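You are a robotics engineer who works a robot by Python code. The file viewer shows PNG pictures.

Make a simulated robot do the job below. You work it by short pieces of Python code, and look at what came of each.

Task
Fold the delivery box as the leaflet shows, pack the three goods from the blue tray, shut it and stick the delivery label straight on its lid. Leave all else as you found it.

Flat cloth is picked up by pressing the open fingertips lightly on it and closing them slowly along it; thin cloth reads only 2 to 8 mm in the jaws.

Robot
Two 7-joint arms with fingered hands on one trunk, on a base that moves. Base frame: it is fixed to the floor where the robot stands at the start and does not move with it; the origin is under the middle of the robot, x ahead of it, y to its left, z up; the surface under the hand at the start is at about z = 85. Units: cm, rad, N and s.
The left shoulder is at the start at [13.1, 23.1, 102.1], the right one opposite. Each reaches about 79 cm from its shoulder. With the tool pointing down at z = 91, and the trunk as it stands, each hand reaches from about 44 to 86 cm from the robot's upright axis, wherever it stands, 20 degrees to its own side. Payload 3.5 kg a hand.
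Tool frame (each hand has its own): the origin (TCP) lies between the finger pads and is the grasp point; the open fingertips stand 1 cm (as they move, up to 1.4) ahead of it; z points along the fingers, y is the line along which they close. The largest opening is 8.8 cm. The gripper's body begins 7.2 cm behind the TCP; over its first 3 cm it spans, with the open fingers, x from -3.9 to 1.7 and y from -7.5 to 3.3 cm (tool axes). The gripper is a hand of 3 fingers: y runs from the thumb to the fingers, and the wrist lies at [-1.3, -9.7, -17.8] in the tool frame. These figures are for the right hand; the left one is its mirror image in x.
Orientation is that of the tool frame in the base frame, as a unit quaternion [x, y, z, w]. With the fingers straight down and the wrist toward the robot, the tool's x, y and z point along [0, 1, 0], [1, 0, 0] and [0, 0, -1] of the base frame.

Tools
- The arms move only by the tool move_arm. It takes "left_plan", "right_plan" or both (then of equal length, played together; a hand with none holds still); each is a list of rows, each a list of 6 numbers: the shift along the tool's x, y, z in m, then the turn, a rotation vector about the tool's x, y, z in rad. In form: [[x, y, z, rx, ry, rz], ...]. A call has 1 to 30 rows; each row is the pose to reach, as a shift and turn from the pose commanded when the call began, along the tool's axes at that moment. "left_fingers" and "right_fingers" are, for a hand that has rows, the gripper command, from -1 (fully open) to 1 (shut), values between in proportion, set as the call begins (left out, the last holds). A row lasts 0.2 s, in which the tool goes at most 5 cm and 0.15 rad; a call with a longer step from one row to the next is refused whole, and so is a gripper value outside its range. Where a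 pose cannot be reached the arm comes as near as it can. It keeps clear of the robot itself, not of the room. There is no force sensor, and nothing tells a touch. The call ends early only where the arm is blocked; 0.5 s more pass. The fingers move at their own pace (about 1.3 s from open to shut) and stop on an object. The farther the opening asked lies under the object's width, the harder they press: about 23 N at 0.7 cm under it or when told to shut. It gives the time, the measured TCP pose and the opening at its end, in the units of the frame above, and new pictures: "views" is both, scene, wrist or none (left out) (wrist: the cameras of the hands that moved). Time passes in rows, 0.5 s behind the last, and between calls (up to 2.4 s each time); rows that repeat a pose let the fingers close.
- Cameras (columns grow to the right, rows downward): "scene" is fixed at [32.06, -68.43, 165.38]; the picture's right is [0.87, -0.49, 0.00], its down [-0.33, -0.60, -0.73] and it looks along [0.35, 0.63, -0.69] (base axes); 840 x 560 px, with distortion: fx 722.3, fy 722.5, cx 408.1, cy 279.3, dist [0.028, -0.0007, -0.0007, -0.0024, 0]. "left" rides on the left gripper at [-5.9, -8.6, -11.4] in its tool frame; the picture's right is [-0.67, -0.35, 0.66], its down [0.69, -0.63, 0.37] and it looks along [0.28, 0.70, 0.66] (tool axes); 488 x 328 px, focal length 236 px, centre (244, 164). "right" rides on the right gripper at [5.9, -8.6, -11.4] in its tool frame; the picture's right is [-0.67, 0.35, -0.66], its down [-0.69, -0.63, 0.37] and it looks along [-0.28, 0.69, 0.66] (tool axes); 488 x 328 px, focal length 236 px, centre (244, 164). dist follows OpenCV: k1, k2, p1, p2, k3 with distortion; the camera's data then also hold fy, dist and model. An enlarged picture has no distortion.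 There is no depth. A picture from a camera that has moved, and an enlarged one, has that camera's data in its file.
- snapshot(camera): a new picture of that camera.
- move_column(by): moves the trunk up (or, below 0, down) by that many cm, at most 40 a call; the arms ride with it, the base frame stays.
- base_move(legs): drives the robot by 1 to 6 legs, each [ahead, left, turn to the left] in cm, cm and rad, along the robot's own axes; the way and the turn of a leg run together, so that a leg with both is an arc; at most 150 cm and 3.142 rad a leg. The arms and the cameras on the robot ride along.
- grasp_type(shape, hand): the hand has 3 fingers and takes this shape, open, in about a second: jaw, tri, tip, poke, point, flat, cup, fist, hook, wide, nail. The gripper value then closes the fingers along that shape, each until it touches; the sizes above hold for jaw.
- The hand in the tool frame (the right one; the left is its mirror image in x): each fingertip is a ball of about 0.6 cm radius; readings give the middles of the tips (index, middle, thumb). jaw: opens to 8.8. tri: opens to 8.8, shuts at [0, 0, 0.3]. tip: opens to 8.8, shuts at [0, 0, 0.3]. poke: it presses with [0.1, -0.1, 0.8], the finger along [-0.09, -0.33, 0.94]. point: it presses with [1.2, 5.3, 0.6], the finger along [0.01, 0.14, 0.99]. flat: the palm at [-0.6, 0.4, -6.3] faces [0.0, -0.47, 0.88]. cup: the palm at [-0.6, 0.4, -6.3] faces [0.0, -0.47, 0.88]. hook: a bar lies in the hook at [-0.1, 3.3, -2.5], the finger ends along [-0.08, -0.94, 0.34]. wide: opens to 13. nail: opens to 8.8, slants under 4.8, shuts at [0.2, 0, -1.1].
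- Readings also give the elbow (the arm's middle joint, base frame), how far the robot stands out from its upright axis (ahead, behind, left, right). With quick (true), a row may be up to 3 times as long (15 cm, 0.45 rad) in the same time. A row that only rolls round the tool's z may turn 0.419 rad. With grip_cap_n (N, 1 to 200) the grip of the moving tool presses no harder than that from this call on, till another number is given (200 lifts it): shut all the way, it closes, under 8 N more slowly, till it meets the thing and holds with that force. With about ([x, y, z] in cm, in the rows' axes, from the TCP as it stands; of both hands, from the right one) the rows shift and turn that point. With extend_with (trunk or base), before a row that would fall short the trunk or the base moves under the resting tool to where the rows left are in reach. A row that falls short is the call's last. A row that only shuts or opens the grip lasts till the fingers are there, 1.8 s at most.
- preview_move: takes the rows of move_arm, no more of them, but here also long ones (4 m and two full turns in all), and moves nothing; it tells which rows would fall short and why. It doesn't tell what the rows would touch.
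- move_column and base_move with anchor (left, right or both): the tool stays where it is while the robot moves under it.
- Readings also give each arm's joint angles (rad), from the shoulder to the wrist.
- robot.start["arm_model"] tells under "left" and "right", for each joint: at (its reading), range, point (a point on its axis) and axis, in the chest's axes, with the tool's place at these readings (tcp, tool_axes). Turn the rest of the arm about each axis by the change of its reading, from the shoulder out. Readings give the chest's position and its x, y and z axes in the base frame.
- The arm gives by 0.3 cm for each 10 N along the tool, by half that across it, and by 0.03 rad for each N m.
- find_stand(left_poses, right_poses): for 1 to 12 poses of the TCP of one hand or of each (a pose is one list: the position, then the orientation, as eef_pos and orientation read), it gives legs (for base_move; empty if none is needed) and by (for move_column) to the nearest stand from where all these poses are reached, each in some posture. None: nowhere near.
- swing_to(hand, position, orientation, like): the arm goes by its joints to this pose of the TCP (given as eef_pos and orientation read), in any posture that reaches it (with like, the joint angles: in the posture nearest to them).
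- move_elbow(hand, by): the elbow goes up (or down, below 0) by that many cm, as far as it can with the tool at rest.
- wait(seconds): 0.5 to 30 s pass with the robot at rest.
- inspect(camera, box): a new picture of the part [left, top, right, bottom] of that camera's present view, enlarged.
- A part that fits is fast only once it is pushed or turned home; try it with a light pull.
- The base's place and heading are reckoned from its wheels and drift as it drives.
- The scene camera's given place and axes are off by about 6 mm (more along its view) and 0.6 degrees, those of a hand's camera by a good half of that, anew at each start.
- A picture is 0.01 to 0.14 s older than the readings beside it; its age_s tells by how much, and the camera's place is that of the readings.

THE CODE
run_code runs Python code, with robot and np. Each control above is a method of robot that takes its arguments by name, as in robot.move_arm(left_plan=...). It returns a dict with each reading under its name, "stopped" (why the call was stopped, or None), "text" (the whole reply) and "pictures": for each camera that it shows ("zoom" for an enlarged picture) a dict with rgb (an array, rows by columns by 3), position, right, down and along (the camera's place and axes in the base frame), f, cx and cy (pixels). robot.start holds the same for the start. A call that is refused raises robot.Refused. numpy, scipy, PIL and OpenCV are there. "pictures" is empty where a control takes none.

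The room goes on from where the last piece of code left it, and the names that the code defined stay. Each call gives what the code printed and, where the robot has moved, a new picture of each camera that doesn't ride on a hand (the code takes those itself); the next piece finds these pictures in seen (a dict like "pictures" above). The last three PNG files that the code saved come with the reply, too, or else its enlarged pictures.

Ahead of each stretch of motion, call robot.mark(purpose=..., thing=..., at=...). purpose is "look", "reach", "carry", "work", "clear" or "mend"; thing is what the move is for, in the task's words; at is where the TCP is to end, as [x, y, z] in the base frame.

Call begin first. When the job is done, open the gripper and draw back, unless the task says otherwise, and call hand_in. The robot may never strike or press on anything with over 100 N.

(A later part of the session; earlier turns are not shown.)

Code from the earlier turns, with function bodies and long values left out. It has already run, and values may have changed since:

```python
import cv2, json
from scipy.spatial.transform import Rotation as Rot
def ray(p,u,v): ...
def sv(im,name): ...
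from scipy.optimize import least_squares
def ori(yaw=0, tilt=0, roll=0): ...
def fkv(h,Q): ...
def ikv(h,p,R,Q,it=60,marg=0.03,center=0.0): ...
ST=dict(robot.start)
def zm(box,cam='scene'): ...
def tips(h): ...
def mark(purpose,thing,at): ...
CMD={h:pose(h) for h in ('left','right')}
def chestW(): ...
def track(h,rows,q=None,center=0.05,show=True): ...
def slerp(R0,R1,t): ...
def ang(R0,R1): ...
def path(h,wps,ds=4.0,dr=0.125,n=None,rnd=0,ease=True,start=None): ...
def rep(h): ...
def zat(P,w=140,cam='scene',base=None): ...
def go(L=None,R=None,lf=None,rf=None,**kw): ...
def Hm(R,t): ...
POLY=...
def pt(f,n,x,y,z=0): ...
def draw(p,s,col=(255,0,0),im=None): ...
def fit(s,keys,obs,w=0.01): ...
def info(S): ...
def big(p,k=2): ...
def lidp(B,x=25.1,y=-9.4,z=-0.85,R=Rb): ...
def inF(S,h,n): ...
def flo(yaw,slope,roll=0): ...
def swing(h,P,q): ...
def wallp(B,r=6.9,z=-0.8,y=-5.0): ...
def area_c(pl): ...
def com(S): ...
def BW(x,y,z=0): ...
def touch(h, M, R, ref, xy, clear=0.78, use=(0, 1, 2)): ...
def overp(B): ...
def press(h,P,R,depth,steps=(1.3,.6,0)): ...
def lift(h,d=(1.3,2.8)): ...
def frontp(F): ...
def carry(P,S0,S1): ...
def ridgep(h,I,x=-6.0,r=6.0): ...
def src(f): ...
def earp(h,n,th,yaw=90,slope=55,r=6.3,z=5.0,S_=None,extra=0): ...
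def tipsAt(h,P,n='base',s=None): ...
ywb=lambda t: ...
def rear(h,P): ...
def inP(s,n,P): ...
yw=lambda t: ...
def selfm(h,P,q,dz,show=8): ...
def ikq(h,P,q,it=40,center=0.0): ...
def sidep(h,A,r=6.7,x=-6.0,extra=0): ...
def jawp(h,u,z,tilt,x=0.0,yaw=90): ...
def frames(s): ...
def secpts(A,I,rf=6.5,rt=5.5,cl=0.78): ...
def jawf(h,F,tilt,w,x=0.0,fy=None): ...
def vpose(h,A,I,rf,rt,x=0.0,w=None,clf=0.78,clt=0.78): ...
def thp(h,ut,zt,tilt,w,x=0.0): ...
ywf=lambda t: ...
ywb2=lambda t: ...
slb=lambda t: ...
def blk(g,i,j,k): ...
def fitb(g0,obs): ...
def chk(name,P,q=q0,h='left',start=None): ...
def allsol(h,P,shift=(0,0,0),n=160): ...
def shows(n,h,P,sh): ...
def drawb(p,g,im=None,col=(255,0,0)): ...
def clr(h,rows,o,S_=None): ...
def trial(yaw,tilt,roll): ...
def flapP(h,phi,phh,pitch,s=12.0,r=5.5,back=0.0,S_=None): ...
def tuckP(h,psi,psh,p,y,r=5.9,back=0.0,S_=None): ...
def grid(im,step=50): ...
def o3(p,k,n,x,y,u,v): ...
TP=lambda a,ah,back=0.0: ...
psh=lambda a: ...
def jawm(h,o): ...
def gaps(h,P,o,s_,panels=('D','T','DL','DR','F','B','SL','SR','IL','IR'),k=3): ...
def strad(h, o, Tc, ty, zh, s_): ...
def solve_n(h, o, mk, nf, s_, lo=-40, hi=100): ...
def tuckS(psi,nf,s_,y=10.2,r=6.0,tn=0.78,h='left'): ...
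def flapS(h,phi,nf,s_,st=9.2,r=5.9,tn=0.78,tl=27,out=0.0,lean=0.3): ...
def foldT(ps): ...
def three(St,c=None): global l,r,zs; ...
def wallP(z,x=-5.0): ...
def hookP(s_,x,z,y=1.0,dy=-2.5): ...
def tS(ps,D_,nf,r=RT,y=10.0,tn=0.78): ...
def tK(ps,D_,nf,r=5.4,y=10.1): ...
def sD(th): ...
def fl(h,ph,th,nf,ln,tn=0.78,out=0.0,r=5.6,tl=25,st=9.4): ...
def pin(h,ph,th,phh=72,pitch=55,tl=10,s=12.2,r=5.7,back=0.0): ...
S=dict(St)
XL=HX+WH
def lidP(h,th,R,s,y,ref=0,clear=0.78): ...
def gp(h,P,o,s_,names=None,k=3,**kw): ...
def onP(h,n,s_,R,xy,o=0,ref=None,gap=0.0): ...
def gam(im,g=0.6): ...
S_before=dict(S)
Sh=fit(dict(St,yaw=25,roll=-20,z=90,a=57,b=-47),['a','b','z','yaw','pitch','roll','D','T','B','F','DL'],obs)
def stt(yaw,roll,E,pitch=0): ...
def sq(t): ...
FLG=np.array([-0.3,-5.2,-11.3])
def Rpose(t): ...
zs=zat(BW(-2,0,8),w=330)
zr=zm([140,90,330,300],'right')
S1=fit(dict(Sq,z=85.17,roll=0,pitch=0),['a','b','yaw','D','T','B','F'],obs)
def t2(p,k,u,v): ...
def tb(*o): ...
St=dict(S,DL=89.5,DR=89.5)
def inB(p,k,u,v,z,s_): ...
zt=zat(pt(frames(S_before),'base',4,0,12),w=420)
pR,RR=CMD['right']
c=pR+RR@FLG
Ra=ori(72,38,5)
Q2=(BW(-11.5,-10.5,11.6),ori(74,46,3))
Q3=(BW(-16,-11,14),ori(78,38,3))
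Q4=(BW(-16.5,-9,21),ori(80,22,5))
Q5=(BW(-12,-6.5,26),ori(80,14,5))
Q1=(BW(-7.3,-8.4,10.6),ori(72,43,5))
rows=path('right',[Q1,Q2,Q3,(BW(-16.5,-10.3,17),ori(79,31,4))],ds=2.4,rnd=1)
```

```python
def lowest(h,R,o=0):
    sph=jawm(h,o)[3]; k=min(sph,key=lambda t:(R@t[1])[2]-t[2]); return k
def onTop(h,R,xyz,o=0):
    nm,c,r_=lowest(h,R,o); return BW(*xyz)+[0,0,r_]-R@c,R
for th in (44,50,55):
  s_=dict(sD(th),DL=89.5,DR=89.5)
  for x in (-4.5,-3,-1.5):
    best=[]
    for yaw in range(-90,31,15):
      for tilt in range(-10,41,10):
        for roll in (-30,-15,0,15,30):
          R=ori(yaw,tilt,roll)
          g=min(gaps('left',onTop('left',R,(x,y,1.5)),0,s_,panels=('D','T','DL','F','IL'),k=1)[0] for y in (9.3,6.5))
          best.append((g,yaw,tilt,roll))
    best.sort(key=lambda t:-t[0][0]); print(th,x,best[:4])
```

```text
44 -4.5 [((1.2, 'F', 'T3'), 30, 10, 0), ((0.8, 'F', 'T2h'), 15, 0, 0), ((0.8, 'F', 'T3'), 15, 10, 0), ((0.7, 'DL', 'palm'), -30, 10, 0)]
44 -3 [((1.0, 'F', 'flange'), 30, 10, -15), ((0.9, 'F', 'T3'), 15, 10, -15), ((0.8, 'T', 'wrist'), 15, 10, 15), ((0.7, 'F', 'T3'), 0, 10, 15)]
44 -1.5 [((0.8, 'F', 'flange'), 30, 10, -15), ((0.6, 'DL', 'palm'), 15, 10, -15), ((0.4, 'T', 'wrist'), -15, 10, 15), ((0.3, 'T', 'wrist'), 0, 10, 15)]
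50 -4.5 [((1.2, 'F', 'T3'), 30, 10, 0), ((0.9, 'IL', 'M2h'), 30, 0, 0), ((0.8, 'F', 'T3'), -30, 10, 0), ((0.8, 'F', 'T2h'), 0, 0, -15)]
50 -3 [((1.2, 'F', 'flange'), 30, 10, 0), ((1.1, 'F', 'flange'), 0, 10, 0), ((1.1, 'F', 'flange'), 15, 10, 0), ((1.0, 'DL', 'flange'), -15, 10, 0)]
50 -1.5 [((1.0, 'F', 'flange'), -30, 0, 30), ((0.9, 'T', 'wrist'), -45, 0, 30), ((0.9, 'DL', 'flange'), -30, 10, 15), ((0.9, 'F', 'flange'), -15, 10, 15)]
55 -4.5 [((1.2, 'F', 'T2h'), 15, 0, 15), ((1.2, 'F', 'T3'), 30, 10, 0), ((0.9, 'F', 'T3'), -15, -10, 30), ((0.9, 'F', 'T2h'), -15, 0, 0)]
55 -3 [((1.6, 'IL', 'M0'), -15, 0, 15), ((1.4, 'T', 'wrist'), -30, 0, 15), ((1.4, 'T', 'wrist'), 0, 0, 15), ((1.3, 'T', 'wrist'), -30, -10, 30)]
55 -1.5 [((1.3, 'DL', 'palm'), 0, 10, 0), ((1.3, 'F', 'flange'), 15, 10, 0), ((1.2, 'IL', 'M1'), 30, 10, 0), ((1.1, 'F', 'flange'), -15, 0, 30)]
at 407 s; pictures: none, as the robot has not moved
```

```python
TH=180-S['B']-S['D']; print(TH)
RL=ori(78,8,5)
P5=onP('right','D',St,RL,(XL+7.7,-0.8),ref='I0',gap=2.5)
rows=path('right',[(BW(-16.5,-8.8,24),ori(79,20,4)),(BW(-9,-6,27.5),ori(79,13,5)),(BW(2,-2.5,25),RL),(P5[0]+[0.3,0,2.5],RL),P5],ds=3.6,rnd=1.5)
for i,x in enumerate(rows): print(i,np.round(x[0]-BW(0,0,0),1),gp('right',x,0.5,St,k=2))
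o=track('right',rows,show=3); print(max(x[1] for x in o))
mark('reach','lid of the delivery box',P5[0])
go(R=rows,rf=1); rep('left')
three(St)
```

```text
44.13696425942829
0 [-16.4 -10.1  19. ] [(5.0, 'T', 'M0'), (5.3, 'T', 'M1')]
1 [-16.4  -9.4  22.4] [(6.3, 'T', 'M0'), (7.1, 'T', 'T0')]
2 [-14.6  -8.3  24.8] [(6.9, 'T', 'M0'), (7.2, 'T', 'T0')]
3 [-11.7  -7.2  26.2] [(7.1, 'T', 'T0'), (7.2, 'T', 'M0')]
4 [-8.6 -6.  27.3] [(7.5, 'T', 'M0'), (7.6, 'T', 'T0')]
5 [-5.4 -5.  26.7] [(6.3, 'D', 'M0'), (6.3, 'T', 'M0')]
6 [-2.3 -3.9 26. ] [(5.2, 'D', 'T0'), (5.2, 'T', 'T0')]
7 [ 0.9 -2.8 25.2] [(5.6, 'D', 'T0'), (5.6, 'T', 'T0')]
8 [ 3.4 -2.2 23.1] [(5.6, 'D', 'T0'), (5.7, 'D', 'I0')]
9 [ 5.3 -1.8 20.2] [(5.0, 'D', 'I0'), (5.0, 'D', 'T0')]
10 [ 6.6 -1.5 17.1] [(3.6, 'D', 'I0'), (3.6, 'D', 'T0')]
11 [ 6.4 -1.4 15.8] [(2.5, 'D', 'T0'), (2.6, 'D', 'I0')]
0 [ 1.6   1.55 -0.79  2.11 -0.95  0.9   2.44] err 0.00 elbow [  20. -101.  107.] wrist [ 36. -79. 115.]
3 [ 2.06  1.25 -1.01  1.69 -1.2   1.37  2.46] err 0.00 elbow [ 26. -94. 112.] wrist [ 42. -73. 126.]
6 [ 2.19  0.93 -1.18  1.14 -1.31  1.58  2.18] err 0.00 elbow [ 31. -85. 114.] wrist [ 51. -68. 127.]
9 [ 2.17  0.62 -1.27  0.61 -1.35  1.69  1.85] err 0.00 elbow [ 34. -76. 112.] wrist [ 59. -66. 122.]
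11 [ 2.09  0.62 -1.25  0.65 -1.34  1.6   1.86] err 0.00 elbow [ 35. -76. 110.] wrist [ 60. -65. 117.]
3.376146174982994e-11
right tcp [ 59.91 -53.07 100.62] off [-0.03  0.02 -0.31] rot [-0.1  0.1  0. ] w 0.0 q [ 2.07  0.65 -1.2   0.73 -1.39  1.58  1.92] elbow [ 35. -78. 109.]
   tips [[59.39, -53.1, 100.5], [60.79, -53.02, 100.19], [60.11, -52.94, 100.5]] tool [[0.49, -0.16, 0.14], [-0.89, 0.18, 0.38], [-0.18, 0.15, 0.13]]
left tcp [ 49.29 -38.96  97.53] off [-0.01  0.14 -0.03] rot [-0.3 -0.   0.4] w 0.0 q [ 1.72  1.44 -1.12  1.89 -1.03  0.98  0.65] elbow [ 23.  -4. 107.]
   tips [[48.79, -39.54, 96.75], [49.48, -39.95, 97.96], [49.57, -38.69, 97.29]] tool [[-0.41, 0.96, 0.33], [0.92, 0.4, 0.45], [-0.3, -0.3, 0.17]]
at 412 s; pictures: scene, a.png, b.png, c.png
```

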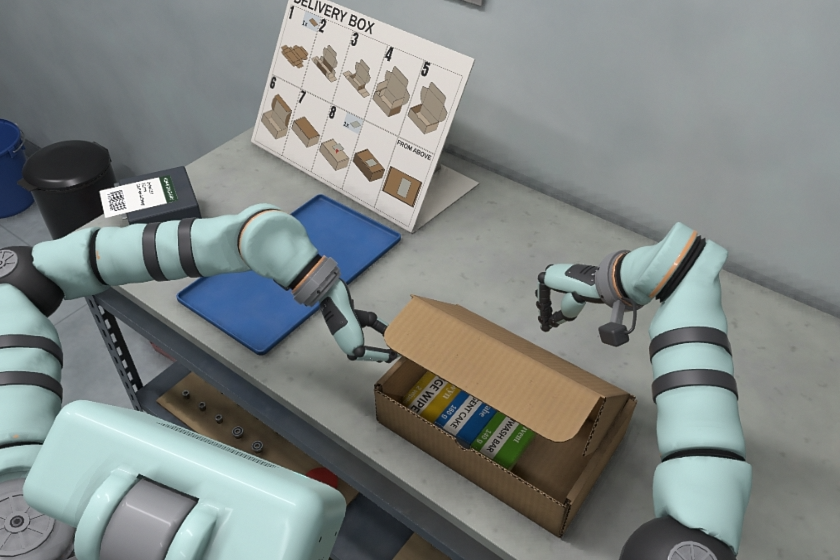

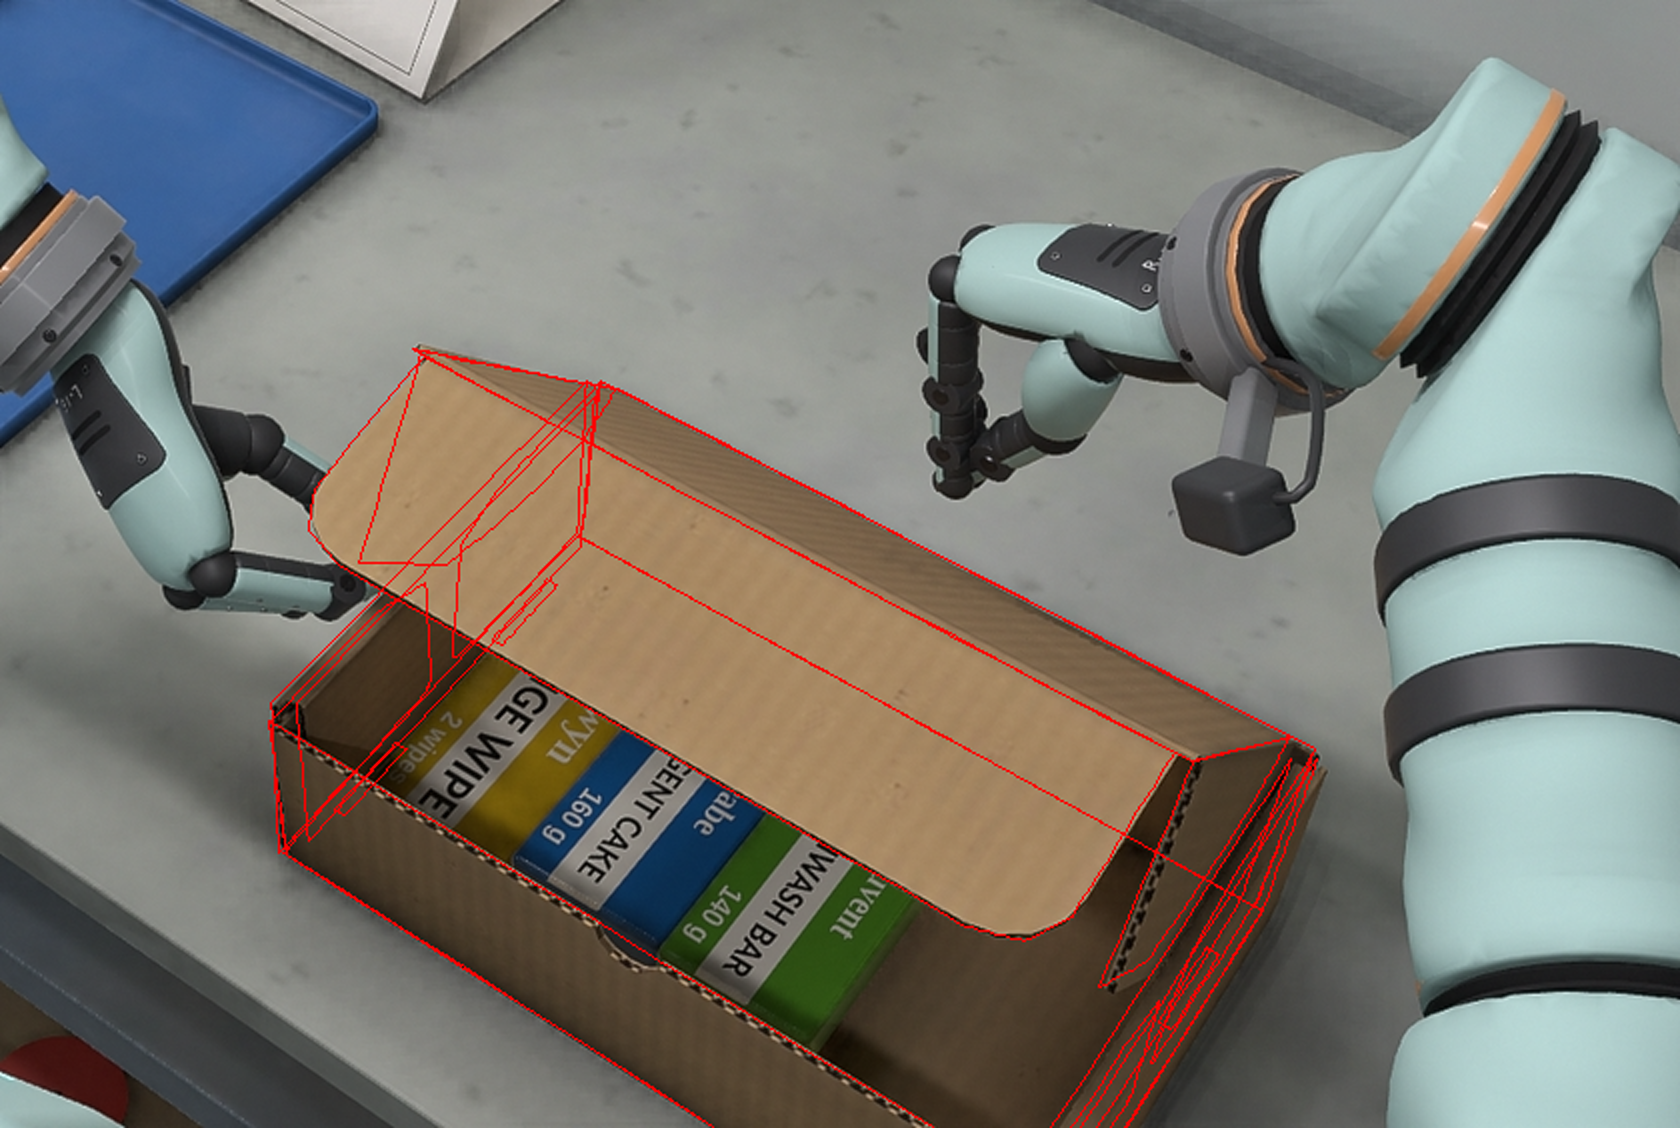

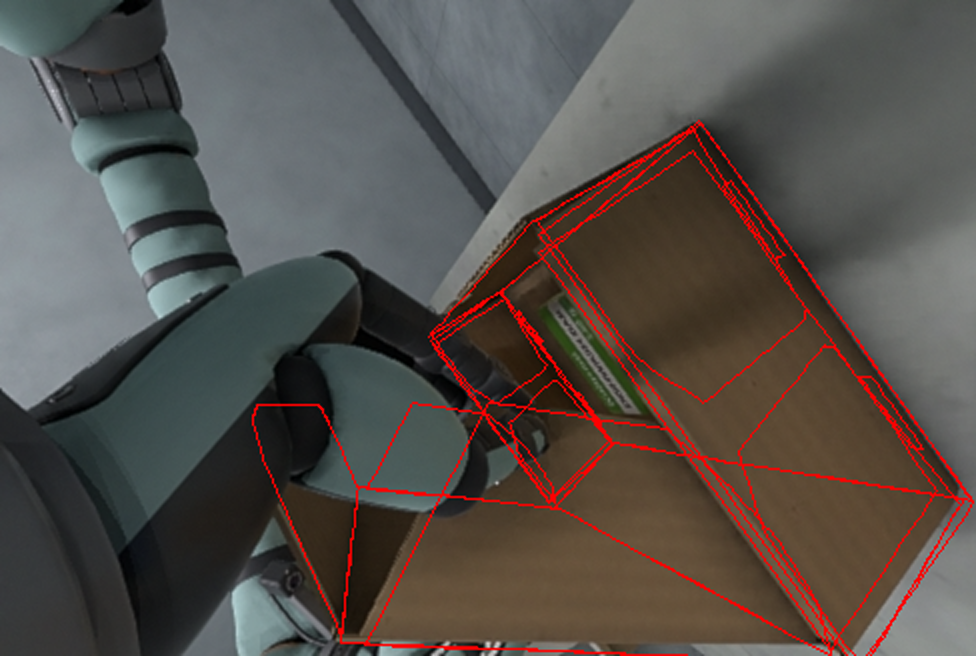

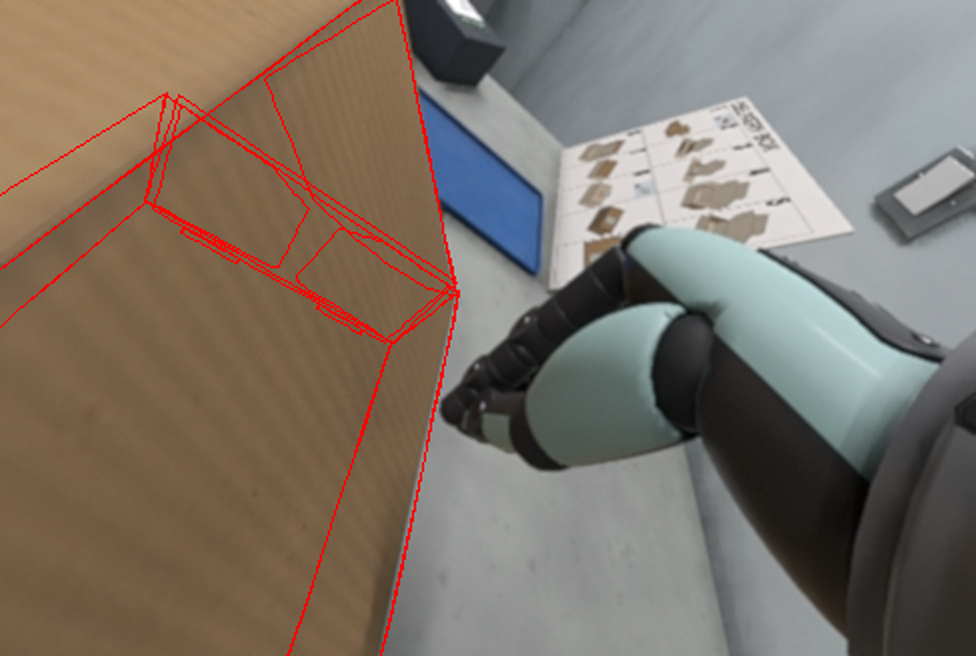

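```python
from scipy.optimize import minimize
def mkclr(h,s_,o=0,panels=('D','T','DL','F','IL','SL')):
    f=frames(s_); sph=jawm(h,o)[3]; C=np.array([c for _,c,_ in sph]); rr=np.array([x for _,_,x in sph]); names=[n for n,_,_ in sph]
    # flange as a ring of small balls (it is a short cylinder), wrist as a ball
    m=np.array([1 if h=='right' else -1,1,1]); ax=np.array([-1.0,-4.5,-6.5])*m; ax/=np.linalg.norm(ax)
    u=np.cross(ax,[1,0,0]); u/=np.linalg.norm(u); v=np.cross(ax,u); i=names.index('flange'); c0=C[i].copy(); rr[i]=2.4
    for k in range(10):
        for dz in (-0.6,1.6):
            C=np.r_[C,[c0+dz*ax+2.8*(np.cos(k*.628)*u+np.sin(k*.628)*v)]]; rr=np.r_[rr,1.0]; names.append('ring')
    PP=[]
    for n in panels:
        pl=np.array(POLY[n],float); PP.append((n,np.linalg.inv(f[n]),pl,np.roll(pl,-1,0)-pl))
    def g(P,full=False):
        X=P[0]+C@P[1].T; out=[]
        for n,Mi,pl,e in PP:
            x=X@Mi[:3,:3].T+Mi[:3,3]; w=x[:,None,:2]-pl[None]
            t=np.clip((w*e).sum(-1)/(e*e).sum(-1),0,1); dd=np.linalg.norm(w-t[...,None]*e,axis=-1).min(1)
            cr=e[None,:,0]*w[...,1]-e[None,:,1]*w[...,0]; dd[(cr>=0).all(1)|(cr<=0).all(1)]=0
            out.append(np.hypot(dd,x[:,2]+0.09)-0.09-rr)
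        out=np.array(out)
        if full:
            idx=np.dstack(np.unravel_index(np.argsort(out.ravel())[:3],out.shape))[0]
            return [(round(float(out[a,b]),1),PP[a][0],names[b]) for a,b in idx]
        return out.ravel()
    return g
def smin(v,k=4): return -np.log(np.exp(-k*v).sum())/k
S47=dict(sD(47),DL=89,DR=89); G=mkclr('left',S47)
def PL_(v): return BW(v[0],v[1],v[2]),ori(v[3],v[4],v[5])
for x in (-4,-3,-2):
  for y0 in (9.6,8.6):
    res=[]
    for yaw0 in (-60,-30,0,25):
        so=minimize(lambda v:-smin(np.r_[G(PL_([x,y0,2.4,*v])),G(PL_([x,y0-3,2.4,*v]))]),[yaw0,10,0],method='Nelder-Mead',options=dict(xatol=.5,fatol=.01,initial_simplex=np.array([[yaw0,10,0],[yaw0+10,10,0],[yaw0,16,0],[yaw0,10,10]])))
        res.append((np.round(so.x).tolist(),G(PL_([x,y0,2.4,*so.x]),1)[0],G(PL_([x,y0-3,2.4,*so.x]),1)[0]))
    print(x,y0); [print('   ',r_) for r_ in res]
```

```text
-4 9.6
    ([15.0, 7.0, 8.0], (1.2, 'F', 'T3'), (1.2, 'F', 'T3'))
    ([15.0, 7.0, 8.0], (1.2, 'F', 'T3'), (1.2, 'F', 'T3'))
    ([13.0, 7.0, 8.0], (1.2, 'F', 'T3'), (1.2, 'F', 'T3'))
    ([15.0, 7.0, 8.0], (1.2, 'F', 'T3'), (1.2, 'F', 'T3'))
-4 8.6
    ([26.0, 7.0, -2.0], (1.4, 'F', 'T3'), (1.4, 'F', 'T3'))
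    ([26.0, 7.0, -2.0], (1.4, 'F', 'T3'), (1.4, 'F', 'T3'))
    ([19.0, 5.0, -3.0], (1.4, 'F', 'T3'), (1.4, 'F', 'T3'))
    ([26.0, 7.0, -2.0], (1.4, 'F', 'T3'), (1.4, 'F', 'T3'))
-3 9.6
    ([5.0, 10.0, 10.0], (1.4, 'F', 'T3'), (1.4, 'F', 'T3'))
    ([5.0, 10.0, 9.0], (1.4, 'F', 'T3'), (1.4, 'F', 'T3'))
    ([5.0, 10.0, 10.0], (1.4, 'F', 'T3'), (1.4, 'F', 'T3'))
    ([5.0, 10.0, 9.0], (1.4, 'F', 'T3'), (1.4, 'F', 'T3'))
-3 8.6
    ([16.0, 10.0, -1.0], (1.6, 'F', 'T3'), (1.6, 'F', 'T3'))
    ([16.0, 10.0, -1.0], (1.6, 'F', 'T3'), (1.6, 'F', 'T3'))
    ([16.0, 10.0, -1.0], (1.6, 'F', 'T3'), (1.6, 'F', 'T3'))
    ([16.0, 10.0, -1.0], (1.6, 'F', 'T3'), (1.6, 'F', 'T3'))
-2 9.6
    ([-8.0, 12.0, 13.0], (1.5, 'F', 'ring'), (1.5, 'F', 'ring'))
    ([-8.0, 12.0, 13.0], (1.5, 'F', 'ring'), (1.5, 'F', 'ring'))
    ([-8.0, 12.0, 13.0], (1.5, 'F', 'ring'), (1.5, 'F', 'ring'))
    ([-8.0, 12.0, 13.0], (1.5, 'F', 'ring'), (1.5, 'F', 'ring'))
-2 8.6
    ([2.0, 13.0, 3.0], (1.5, 'F', 'ring'), (1.5, 'F', 'ring'))
    ([2.0, 13.0, 3.0], (1.5, 'F', 'ring'), (1.5, 'F', 'ring'))
    ([2.0, 13.0, 3.0], (1.5, 'F', 'ring'), (1.5, 'F', 'ring'))
    ([3.0, 13.0, 3.0], (1.5, 'F', 'ring'), (1.5, 'F', 'ring'))
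at 412 s; pictures: none, as the robot has not moved
```

```python
pL,RLc=CMD['left']
so=least_squares(lambda v:Rot.from_matrix(ori(*v)@RLc.T).as_rotvec(),[-80,30,30]); v0=so.x; print('now',np.round(inP(S,'base',pL),1),np.round(v0))
WR=np.array([1.3,-9.7,-17.8])
def chain(va,vb,n,G,init=None,wa=34.5):
    sc=np.array([1,1,1,.16,.2,.16]); X0=np.linspace(va,vb,n+2)[1:-1] if init is None else init
    def f(x):
        X=np.r_[[va],x.reshape(-1,6)/sc,[vb]]; r=[]
        for i in range(len(X)-1):
            for t in (0.5,1):
                P=PL_(X[i]+(X[i+1]-X[i])*t); g=G(P); r.append(3*np.sqrt((np.maximum(0,2.2-g)**4).sum()+1e-9)); r.append(0.5*max(0,wa-(P[0]+P[1]@WR)[0]))
        Z=X*sc; return np.r_[r,0.5*np.diff(Z,axis=0).ravel(),0.6*np.diff(Z,2,axis=0).ravel()]
    so=least_squares(f,(X0*sc).ravel(),max_nfev=40); return np.r_[[va],so.x.reshape(-1,6)/sc,[vb]]
pa=pL-4.0*RLc[:,2]; va=np.r_[inP(S,'base',pa),v0]; print(va, G(PL_(va),1))
vb=np.array([-2.2,9.2,3.4,-3,12,7.])
mid=np.array([-9,10,11.5,-50,35,10.])
init=np.r_[np.linspace(va,mid,5)[1:],np.linspace(mid,vb,6)[1:-1]]
X=chain(va,vb,8,G,init)
for v in X: P=PL_(v); print(np.round(v,1),G(P,1),np.round(P[0]+P[1]@WR))
o=track('left',path('left',[PL_(v) for v in X],ds=2),show=2)
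```

```text
now [-4.1 12.6 12.4] [-164.  -32.   55.]
[  -6.8     14.7     14.3   -163.568  -31.749   55.482] [(1.7, 'DL', 'M0'), (1.8, 'DL', 'I0'), (1.9, 'DL', 'T0')]
[  -6.8   14.7   14.3 -163.6  -31.7   55.5] [(1.7, 'DL', 'M0'), (1.8, 'DL', 'I0'), (1.9, 'DL', 'T0')] [ 41. -22. 112.]
[  -8.    14.    13.8 -144.   -21.3   52.4] [(2.1, 'DL', 'T0'), (2.1, 'DL', 'M0'), (2.5, 'DL', 'I0')] [ 39. -24. 112.]
[  -8.3   12.9   12.9 -124.4  -11.2   49.2] [(2.1, 'DL', 'T0'), (2.1, 'DL', 'M0'), (2.9, 'DL', 'I0')] [ 37. -26. 112.]
[  -8.    11.8   11.8 -105.2   -1.6   46.1] [(2.2, 'DL', 'T0'), (2.2, 'DL', 'M0'), (2.6, 'DL', 'T1')] [ 36. -28. 110.]
[ -7.1  10.7  10.6 -86.5   7.2  42.8] [(2.2, 'IL', 'T0'), (2.3, 'T', 'palm'), (2.4, 'F', 'I0')] [ 35. -30. 109.]
[ -5.9   9.7   9.3 -68.4  14.6  38.4] [(2.0, 'T', 'palm'), (2.0, 'IL', 'T0'), (2.2, 'IL', 'T1')] [ 35. -32. 107.]
[ -4.3   9.2   7.9 -51.1  19.9  31.9] [(2.0, 'F', 'T2'), (2.0, 'IL', 'T1h'), (2.1, 'IL', 'T1')] [ 35. -34. 105.]
[ -2.7   9.1   6.3 -34.7  21.7  23.6] [(1.9, 'F', 'T2h'), (2.0, 'T', 'ring'), (2.1, 'IL', 'T2')] [ 36. -37. 104.]
[ -1.9   9.2   4.6 -18.7  19.6  15. ] [(1.8, 'F', 'T3'), (2.0, 'T', 'ring'), (2.0, 'F', 'T2h')] [ 36. -40. 103.]
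[-2.2  9.2  3.4 -3.  12.   7. ] [(1.5, 'T', 'wrist'), (1.7, 'T', 'ring'), (2.0, 'T', 'ring')] [ 38. -42. 104.]
0 [ 1.72  1.45 -1.11  1.89 -1.03  1.01  0.63] err 0.00 elbow [ 22.  -4. 107.] wrist [ 43. -23. 111.]
2 [ 1.73  1.54 -1.09  1.99 -1.03  0.99  0.77] err 0.00 elbow [ 20.  -3. 108.] wrist [ 40. -23. 112.]
4 [ 1.8   1.55 -1.15  2.09 -1.17  0.86  1.23] err 0.00 elbow [ 20.  -3. 109.] wrist [ 38. -25. 112.]
6 [ 1.86  1.53 -1.22  2.16 -1.38  0.75  1.72] err 0.00 elbow [ 20.  -3. 109.] wrist [ 37. -27. 111.]
8 [ 1.89  1.5  -1.28  2.21 -1.7   0.67  2.28] err 0.00 elbow [ 21.  -4. 109.] wrist [ 36. -29. 110.]
10 [ 1.8   1.42 -1.21  2.25 -2.13  0.74  2.81] err 0.00 elbow [ 23.  -5. 108.] wrist [ 35. -31. 108.]
12 [ 1.41  1.19 -0.76  2.25 -2.52  1.16  2.91] err 0.00 elbow [26. -6. 99.] wrist [ 35. -33. 106.]
14 [ 1.29  0.99 -0.62  2.23 -2.83  1.47  2.97] err 0.13 elbow [ 28. -10.  94.] wrist [ 35. -35. 105.]
16 [ 1.26  0.9  -0.54  2.12 -2.83  1.58  2.97] err 2.76 elbow [ 29. -11.  92.] wrist [ 38. -35. 105.]
18 [ 1.26  0.84 -0.48  2.02 -2.83  1.7   2.97] err 5.61 elbow [ 29. -12.  91.] wrist [ 40. -34. 106.]
20 [ 1.31  0.8  -0.47  1.9  -2.83  1.86  2.97] err 8.19 elbow [ 30. -14.  91.] wrist [ 43. -34. 107.]
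22 [ 1.37  0.78 -0.49  1.79 -2.83  1.98  2.97] err 9.88 elbow [ 31. -15.  93.] wrist [ 45. -35. 108.]
at 412 s; pictures: none, as the robot has not moved
```

```python
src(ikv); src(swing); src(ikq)
for th in (47,50):
  G=mkclr('left',dict(sD(th),DL=89,DR=89))
  for yaw in (-75,-60,-45,-30):
    for x in (-3.5,-2.5):
        so=minimize(lambda v:-smin(np.r_[G(PL_([x,v[2]/5,2.4,yaw,v[0],v[1]])),G(PL_([x,v[2]/5-3,2.4,yaw,v[0],v[1]]))])+max(0,v[2]/5-11)+max(0,8.3-v[2]/5),[5,25,47],method='Nelder-Mead',options=dict(xatol=.3,fatol=.005,initial_simplex=np.array([[5,25,47],[12,25,47],[5,35,47],[5,25,51]])))
        v=so.x; A=[x,v[2]/5,2.4,yaw,v[0],v[1]]; B=[x,v[2]/5-3,2.4,yaw,v[0],v[1]]
        oo=track('left',path('left',[PL_(X[3]),PL_(A),PL_(B)],ds=2),show=False)
        print(th,np.round(A,1),G(PL_(A),1)[0],G(PL_(B),1)[0],np.round(oo[-1][0],2),'err %.2f'%max(k[1] for k in oo),np.round(oo[-1][2][3]))
```

```text
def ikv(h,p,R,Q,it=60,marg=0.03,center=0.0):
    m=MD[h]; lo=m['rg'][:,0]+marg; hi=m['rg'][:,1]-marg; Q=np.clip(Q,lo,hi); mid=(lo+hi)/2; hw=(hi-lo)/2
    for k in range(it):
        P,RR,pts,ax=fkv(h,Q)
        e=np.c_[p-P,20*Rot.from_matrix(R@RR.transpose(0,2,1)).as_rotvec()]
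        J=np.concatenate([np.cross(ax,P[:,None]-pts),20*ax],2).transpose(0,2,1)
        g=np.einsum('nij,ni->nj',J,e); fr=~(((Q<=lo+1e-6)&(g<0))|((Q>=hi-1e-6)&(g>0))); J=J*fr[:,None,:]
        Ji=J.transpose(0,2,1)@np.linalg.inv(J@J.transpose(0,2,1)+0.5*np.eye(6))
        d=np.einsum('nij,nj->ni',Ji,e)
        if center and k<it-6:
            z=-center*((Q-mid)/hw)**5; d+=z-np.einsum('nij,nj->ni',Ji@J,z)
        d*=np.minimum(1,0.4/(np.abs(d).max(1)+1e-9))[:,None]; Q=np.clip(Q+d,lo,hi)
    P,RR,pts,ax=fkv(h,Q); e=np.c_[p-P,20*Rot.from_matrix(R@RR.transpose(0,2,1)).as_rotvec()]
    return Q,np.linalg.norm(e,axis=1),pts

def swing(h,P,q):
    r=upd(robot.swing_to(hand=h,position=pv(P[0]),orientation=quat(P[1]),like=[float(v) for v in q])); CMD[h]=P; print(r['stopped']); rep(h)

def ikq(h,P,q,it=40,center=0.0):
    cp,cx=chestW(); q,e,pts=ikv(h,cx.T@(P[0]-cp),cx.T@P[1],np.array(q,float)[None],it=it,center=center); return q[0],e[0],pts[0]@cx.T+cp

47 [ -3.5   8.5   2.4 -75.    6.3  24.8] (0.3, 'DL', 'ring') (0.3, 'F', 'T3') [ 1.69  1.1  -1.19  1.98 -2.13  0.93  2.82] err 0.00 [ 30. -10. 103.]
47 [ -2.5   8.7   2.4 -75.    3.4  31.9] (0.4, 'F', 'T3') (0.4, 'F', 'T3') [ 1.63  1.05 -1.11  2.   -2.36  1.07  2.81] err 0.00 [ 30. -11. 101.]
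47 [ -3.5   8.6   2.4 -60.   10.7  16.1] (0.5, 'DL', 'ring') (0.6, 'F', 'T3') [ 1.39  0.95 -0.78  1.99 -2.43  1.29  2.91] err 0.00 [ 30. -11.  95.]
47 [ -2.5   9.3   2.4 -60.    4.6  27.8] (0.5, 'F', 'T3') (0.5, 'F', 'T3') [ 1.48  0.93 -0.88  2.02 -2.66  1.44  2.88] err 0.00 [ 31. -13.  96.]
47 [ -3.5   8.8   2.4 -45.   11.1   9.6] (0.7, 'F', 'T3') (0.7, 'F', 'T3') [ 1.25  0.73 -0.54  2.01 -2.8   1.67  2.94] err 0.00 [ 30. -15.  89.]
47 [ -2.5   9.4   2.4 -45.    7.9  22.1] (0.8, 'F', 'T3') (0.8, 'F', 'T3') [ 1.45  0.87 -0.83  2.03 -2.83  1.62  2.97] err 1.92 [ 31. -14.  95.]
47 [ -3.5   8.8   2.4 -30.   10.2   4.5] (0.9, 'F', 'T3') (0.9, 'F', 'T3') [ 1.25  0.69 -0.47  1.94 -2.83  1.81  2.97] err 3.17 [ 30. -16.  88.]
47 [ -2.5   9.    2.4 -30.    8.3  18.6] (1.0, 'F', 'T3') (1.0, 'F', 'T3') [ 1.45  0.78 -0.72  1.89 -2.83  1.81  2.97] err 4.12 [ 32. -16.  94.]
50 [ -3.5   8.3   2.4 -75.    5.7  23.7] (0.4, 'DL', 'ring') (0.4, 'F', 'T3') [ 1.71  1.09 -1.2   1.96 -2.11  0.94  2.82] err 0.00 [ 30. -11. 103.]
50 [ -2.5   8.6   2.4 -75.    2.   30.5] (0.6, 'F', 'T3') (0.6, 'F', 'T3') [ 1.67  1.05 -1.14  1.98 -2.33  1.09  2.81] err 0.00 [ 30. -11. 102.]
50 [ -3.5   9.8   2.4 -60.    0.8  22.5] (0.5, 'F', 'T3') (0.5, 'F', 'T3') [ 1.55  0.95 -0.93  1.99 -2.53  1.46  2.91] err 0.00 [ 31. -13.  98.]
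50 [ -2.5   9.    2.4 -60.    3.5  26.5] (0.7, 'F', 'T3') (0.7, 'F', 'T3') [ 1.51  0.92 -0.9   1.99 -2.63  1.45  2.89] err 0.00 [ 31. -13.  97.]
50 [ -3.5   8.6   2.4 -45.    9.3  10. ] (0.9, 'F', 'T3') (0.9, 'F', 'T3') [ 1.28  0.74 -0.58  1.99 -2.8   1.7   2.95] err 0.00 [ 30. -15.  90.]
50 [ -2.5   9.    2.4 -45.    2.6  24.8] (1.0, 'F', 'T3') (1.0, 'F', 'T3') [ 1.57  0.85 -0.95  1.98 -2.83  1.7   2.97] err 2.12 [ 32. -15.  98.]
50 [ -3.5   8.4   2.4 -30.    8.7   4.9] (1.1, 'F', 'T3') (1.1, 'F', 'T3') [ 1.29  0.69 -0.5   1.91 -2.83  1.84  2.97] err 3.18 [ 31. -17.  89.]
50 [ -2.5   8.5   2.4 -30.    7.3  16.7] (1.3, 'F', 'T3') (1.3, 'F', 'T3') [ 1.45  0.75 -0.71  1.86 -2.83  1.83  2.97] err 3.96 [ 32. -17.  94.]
at 412 s; pictures: none, as the robot has not moved
```

```python
RI=np.array(ST['right_fingertips'][0]); print(RI)
def rlid(th,s=7.7,y=-0.8,R=None,gap=0.0):
    R=RL if R is None else R; M=frames(sD(th))['D']
    return (M@np.array([XL+s,y,-0.78-gap,1.]))[:3]-R@RI,R
Pt=rlid(46)
mark('work','lid of the delivery box: hold it down',Pt[0])
go(R=path('right',[Pt],ds=1.0))
print('index in lid',inP(St,'D',tips('right')[0]),inP(St,'D',tips('right')[2]))
zr=zm([150,130,330,250],'right'); sv(cv2.resize(gam(zr['rgb'],.7),None,fx=2,fy=2,interpolation=cv2.INTER_CUBIC),'c.png')
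```

```text
[ 0.49 -0.16  0.14]
right tcp [ 58.61 -52.4   99.11] off [ 0.06 -0.05 -0.11] rot [-0.2 -0.   0. ] w 0.0 q [ 2.02  0.7  -1.18  0.9  -1.4   1.49  2.03] elbow [ 34. -79. 108.]
   tips [[58.27, -52.42, 98.86], [59.68, -52.26, 98.76], [58.96, -52.28, 99.15]] tool [[0.3, -0.13, 0.26], [-1.05, 0.32, 0.31], [-0.31, 0.2, -0.04]]
index in lid [23.9 -0.8 -1. ] [23.6 -0.7 -1.7]
at 413 s; pictures: scene, c.png
```

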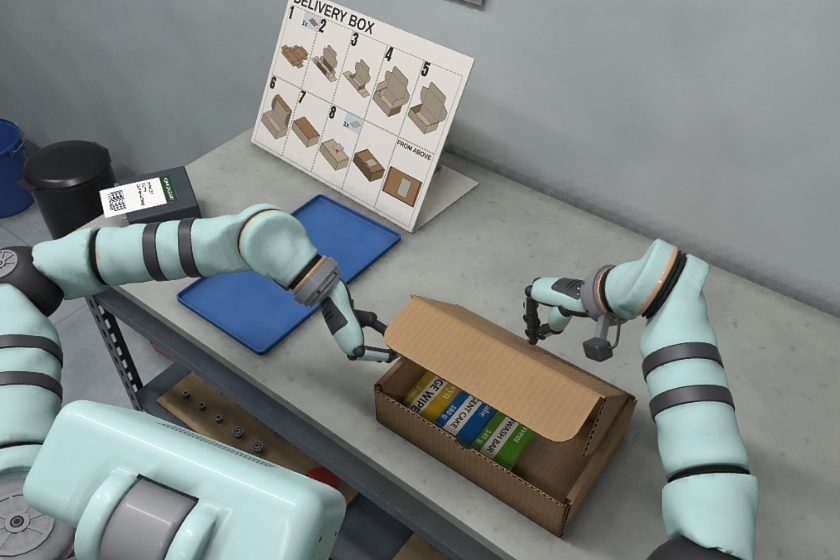

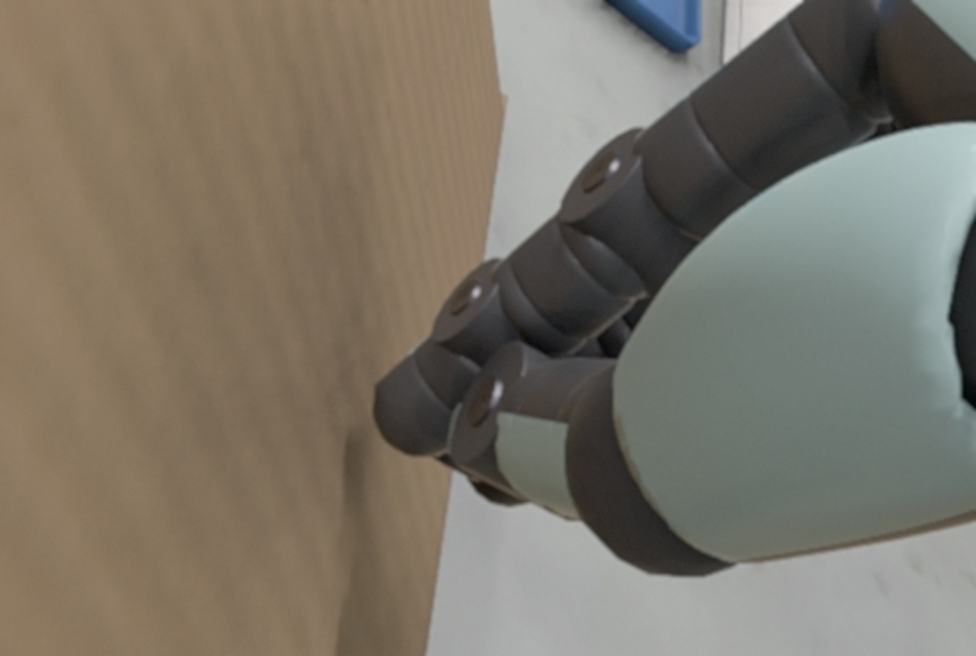

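```python
def fkW(h,q):
    cp,cx=chestW(); P,RR_,pts,ax=fkv(h,np.array(q,float)[None]); return (cx@P[0]+cp,cx@RR_[0]),pts[0]@cx.T+cp
G=mkclr('left',S47)
qL=np.array(ST['left_joint angles'])
A=(BW(-6.5,22.5,20),slerp(RLc,ori(-70,65,20),0.35))
rowsA=path('left',[(pL-3.5*RLc[:,2],RLc),A],ds=2.5,rnd=1)
for x in rowsA: print(np.round(inP(S,'base',x[0]),1),G(x,1)[0])
oA=track('left',rowsA,show=2); qA=oA[-1][0]
for vB in ([-9,20,16,-65,30,25],[-9,21,17,-55,35,20],[-8,20,16,-75,25,30]):
    B=PL_(vB); qB,e,pts=ikq('left',B,[qA[0],qA[1],qA[2],qA[3],1.2,-0.7,-0.8],center=0.02); print('B',np.round(qB,2),round(e,2),np.round(pts[3]),np.round(pts[5]))
    for t in np.linspace(0,1,7):
        P,pts=fkW('left',qA+(qB-qA)*t); print('   ',np.round(inP(S,'base',P[0]),1),G(P,1)[0])
```

```text
[-5.  13.3 13. ] (-0.2, 'DL', 'M0')
[-6.4 14.6 14.2] (1.3, 'DL', 'M0')
[-6.5 16.4 15.5] (2.9, 'DL', 'M0')
[-6.5 18.2 16.8] (4.8, 'DL', 'M0')
[-6.5 20.  18.1] (6.3, 'T', 'M0')
[-6.5 21.8 19.5] (8.1, 'T', 'M0')
[-6.5 22.5 20. ] (8.9, 'T', 'M0')
0 [ 1.72  1.46 -1.11  1.89 -1.03  1.01  0.63] err 0.00 elbow [ 22.  -4. 107.] wrist [ 43. -23. 111.]
2 [ 1.67  1.56 -1.04  1.88 -0.88  1.09  0.58] err 0.00 elbow [ 19.  -2. 108.] wrist [ 42. -20. 112.]
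4 [ 1.62  1.62 -0.99  1.77 -0.69  1.21  0.52] err 0.00 elbow [ 18.  -1. 108.] wrist [ 43. -15. 113.]
6 [ 1.59  1.65 -0.97  1.69 -0.59  1.3   0.51] err 0.00 elbow [ 17.  -1. 108.] wrist [ 43. -11. 114.]
B [ 1.52  1.85 -0.94  2.18  2.5  -0.5  -0.83] 0.0 [ 11.   0. 110.] [ 34. -18. 111.]
    [-6.5 22.5 20. ] (8.9, 'T', 'M0')
    [-5.7 20.1 27.2] (9.4, 'T', 'I0')
    [-3.4 20.9 31.8] (13.0, 'D', 'I0')
    [-0.8 22.9 31.8] (14.3, 'D', 'I0')
    [ 0.1 23.9 27.5] (12.3, 'D', 'I0')
    [-2.5 22.8 21.2] (8.8, 'D', 'I1')
    [-9. 20. 16.] (6.9, 'T', 'I1')
B [ 1.54  1.92 -0.99  2.23  2.39 -0.35 -0.65] 0.0 [  9.   0. 110.] [ 32. -17. 111.]
    [-6.5 22.5 20. ] (8.9, 'T', 'M0')
    [-6.3 20.1 26.7] (9.2, 'T', 'I0')
    [-4.8 20.6 31.3] (12.7, 'D', 'I0')
    [-2.6 22.4 31.9] (14.1, 'D', 'I0')
    [-1.6 23.6 28.5] (12.5, 'D', 'I0')
    [-3.5 23.2 22.6] (9.4, 'D', 'I0')
    [-9. 21. 17.] (7.6, 'T', 'I1')
B [ 1.52  1.77 -0.91  2.08  2.59 -0.68 -0.97] 0.0 [ 14.  -0. 109.] [ 36. -17. 112.]
    [-6.5 22.5 20. ] (8.9, 'T', 'M0')
    [-4.7 20.3 27.7] (9.7, 'D', 'I0')
    [-1.6 21.7 32.4] (13.9, 'D', 'I0')
    [ 1.6 24.2 31.9] (15.4, 'D', 'I1')
    [ 2.4 25.1 27. ] (13.2, 'D', 'I1')
    [-0.8 23.4 20.5] (9.0, 'DL', 'I1')
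    [-8. 20. 16.] (6.6, 'T', 'M1')
at 413 s; pictures: none, as the robot has not moved
```

```python
G2=mkclr('left',S47,o=2.5)
A=(BW(-7,22,19.5),slerp(RLc,ori(-70,65,20),0.35))
rowsA=[CMD['left']]*2+path('left',[(pL-3.5*RLc[:,2]+[-0.3,0,0],RLc),A],ds=2.5,rnd=1)
print([G2(x,1)[0] for x in rowsA])
mark('clear','left flap of the lid',A[0])
go(L=rowsA,lf=1-2.5/4.4); rep('right')
St=dict(sD(46),DL=89,DR=89); three(St)
```

```text
[(0.2, 'DL', 'T0'), (0.2, 'DL', 'T0'), (0.9, 'DL', 'M0'), (1.8, 'DL', 'M0'), (3.0, 'DL', 'M0'), (3.9, 'T', 'M0'), (5.1, 'T', 'M0'), (6.7, 'T', 'M0'), (7.5, 'T', 'M0')]
left tcp [ 46.16 -29.72 104.56] off [-0.07  0.03 -0.11] rot [-0.1 -0.  -0. ] w 2.46 q [ 1.57  1.68 -0.96  1.75 -0.56  1.26  0.52] elbow [ 16.  -1. 108.]
   tips [[45.03, -31.3, 104.27], [45.62, -31.66, 105.44], [47.44, -28.44, 104.1]] tool [[-0.45, 1.86, 0.45], [0.91, 1.96, 0.43], [-0.04, -1.85, 0.21]]
right tcp [ 58.56 -52.4   99.14] off [ 0.02 -0.05 -0.08] rot [-0.2 -0.   0. ] w 0.0 q [ 2.02  0.7  -1.18  0.9  -1.39  1.49  2.03] elbow [ 34. -79. 108.]
   tips [[58.19, -52.45, 99.04], [59.47, -52.14, 98.68], [59.04, -52.31, 99.18]] tool [[0.34, -0.14, 0.11], [-0.87, 0.39, 0.44], [-0.44, 0.2, -0.05]]
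at 416 s; pictures: scene, a.png, b.png, c.png
```

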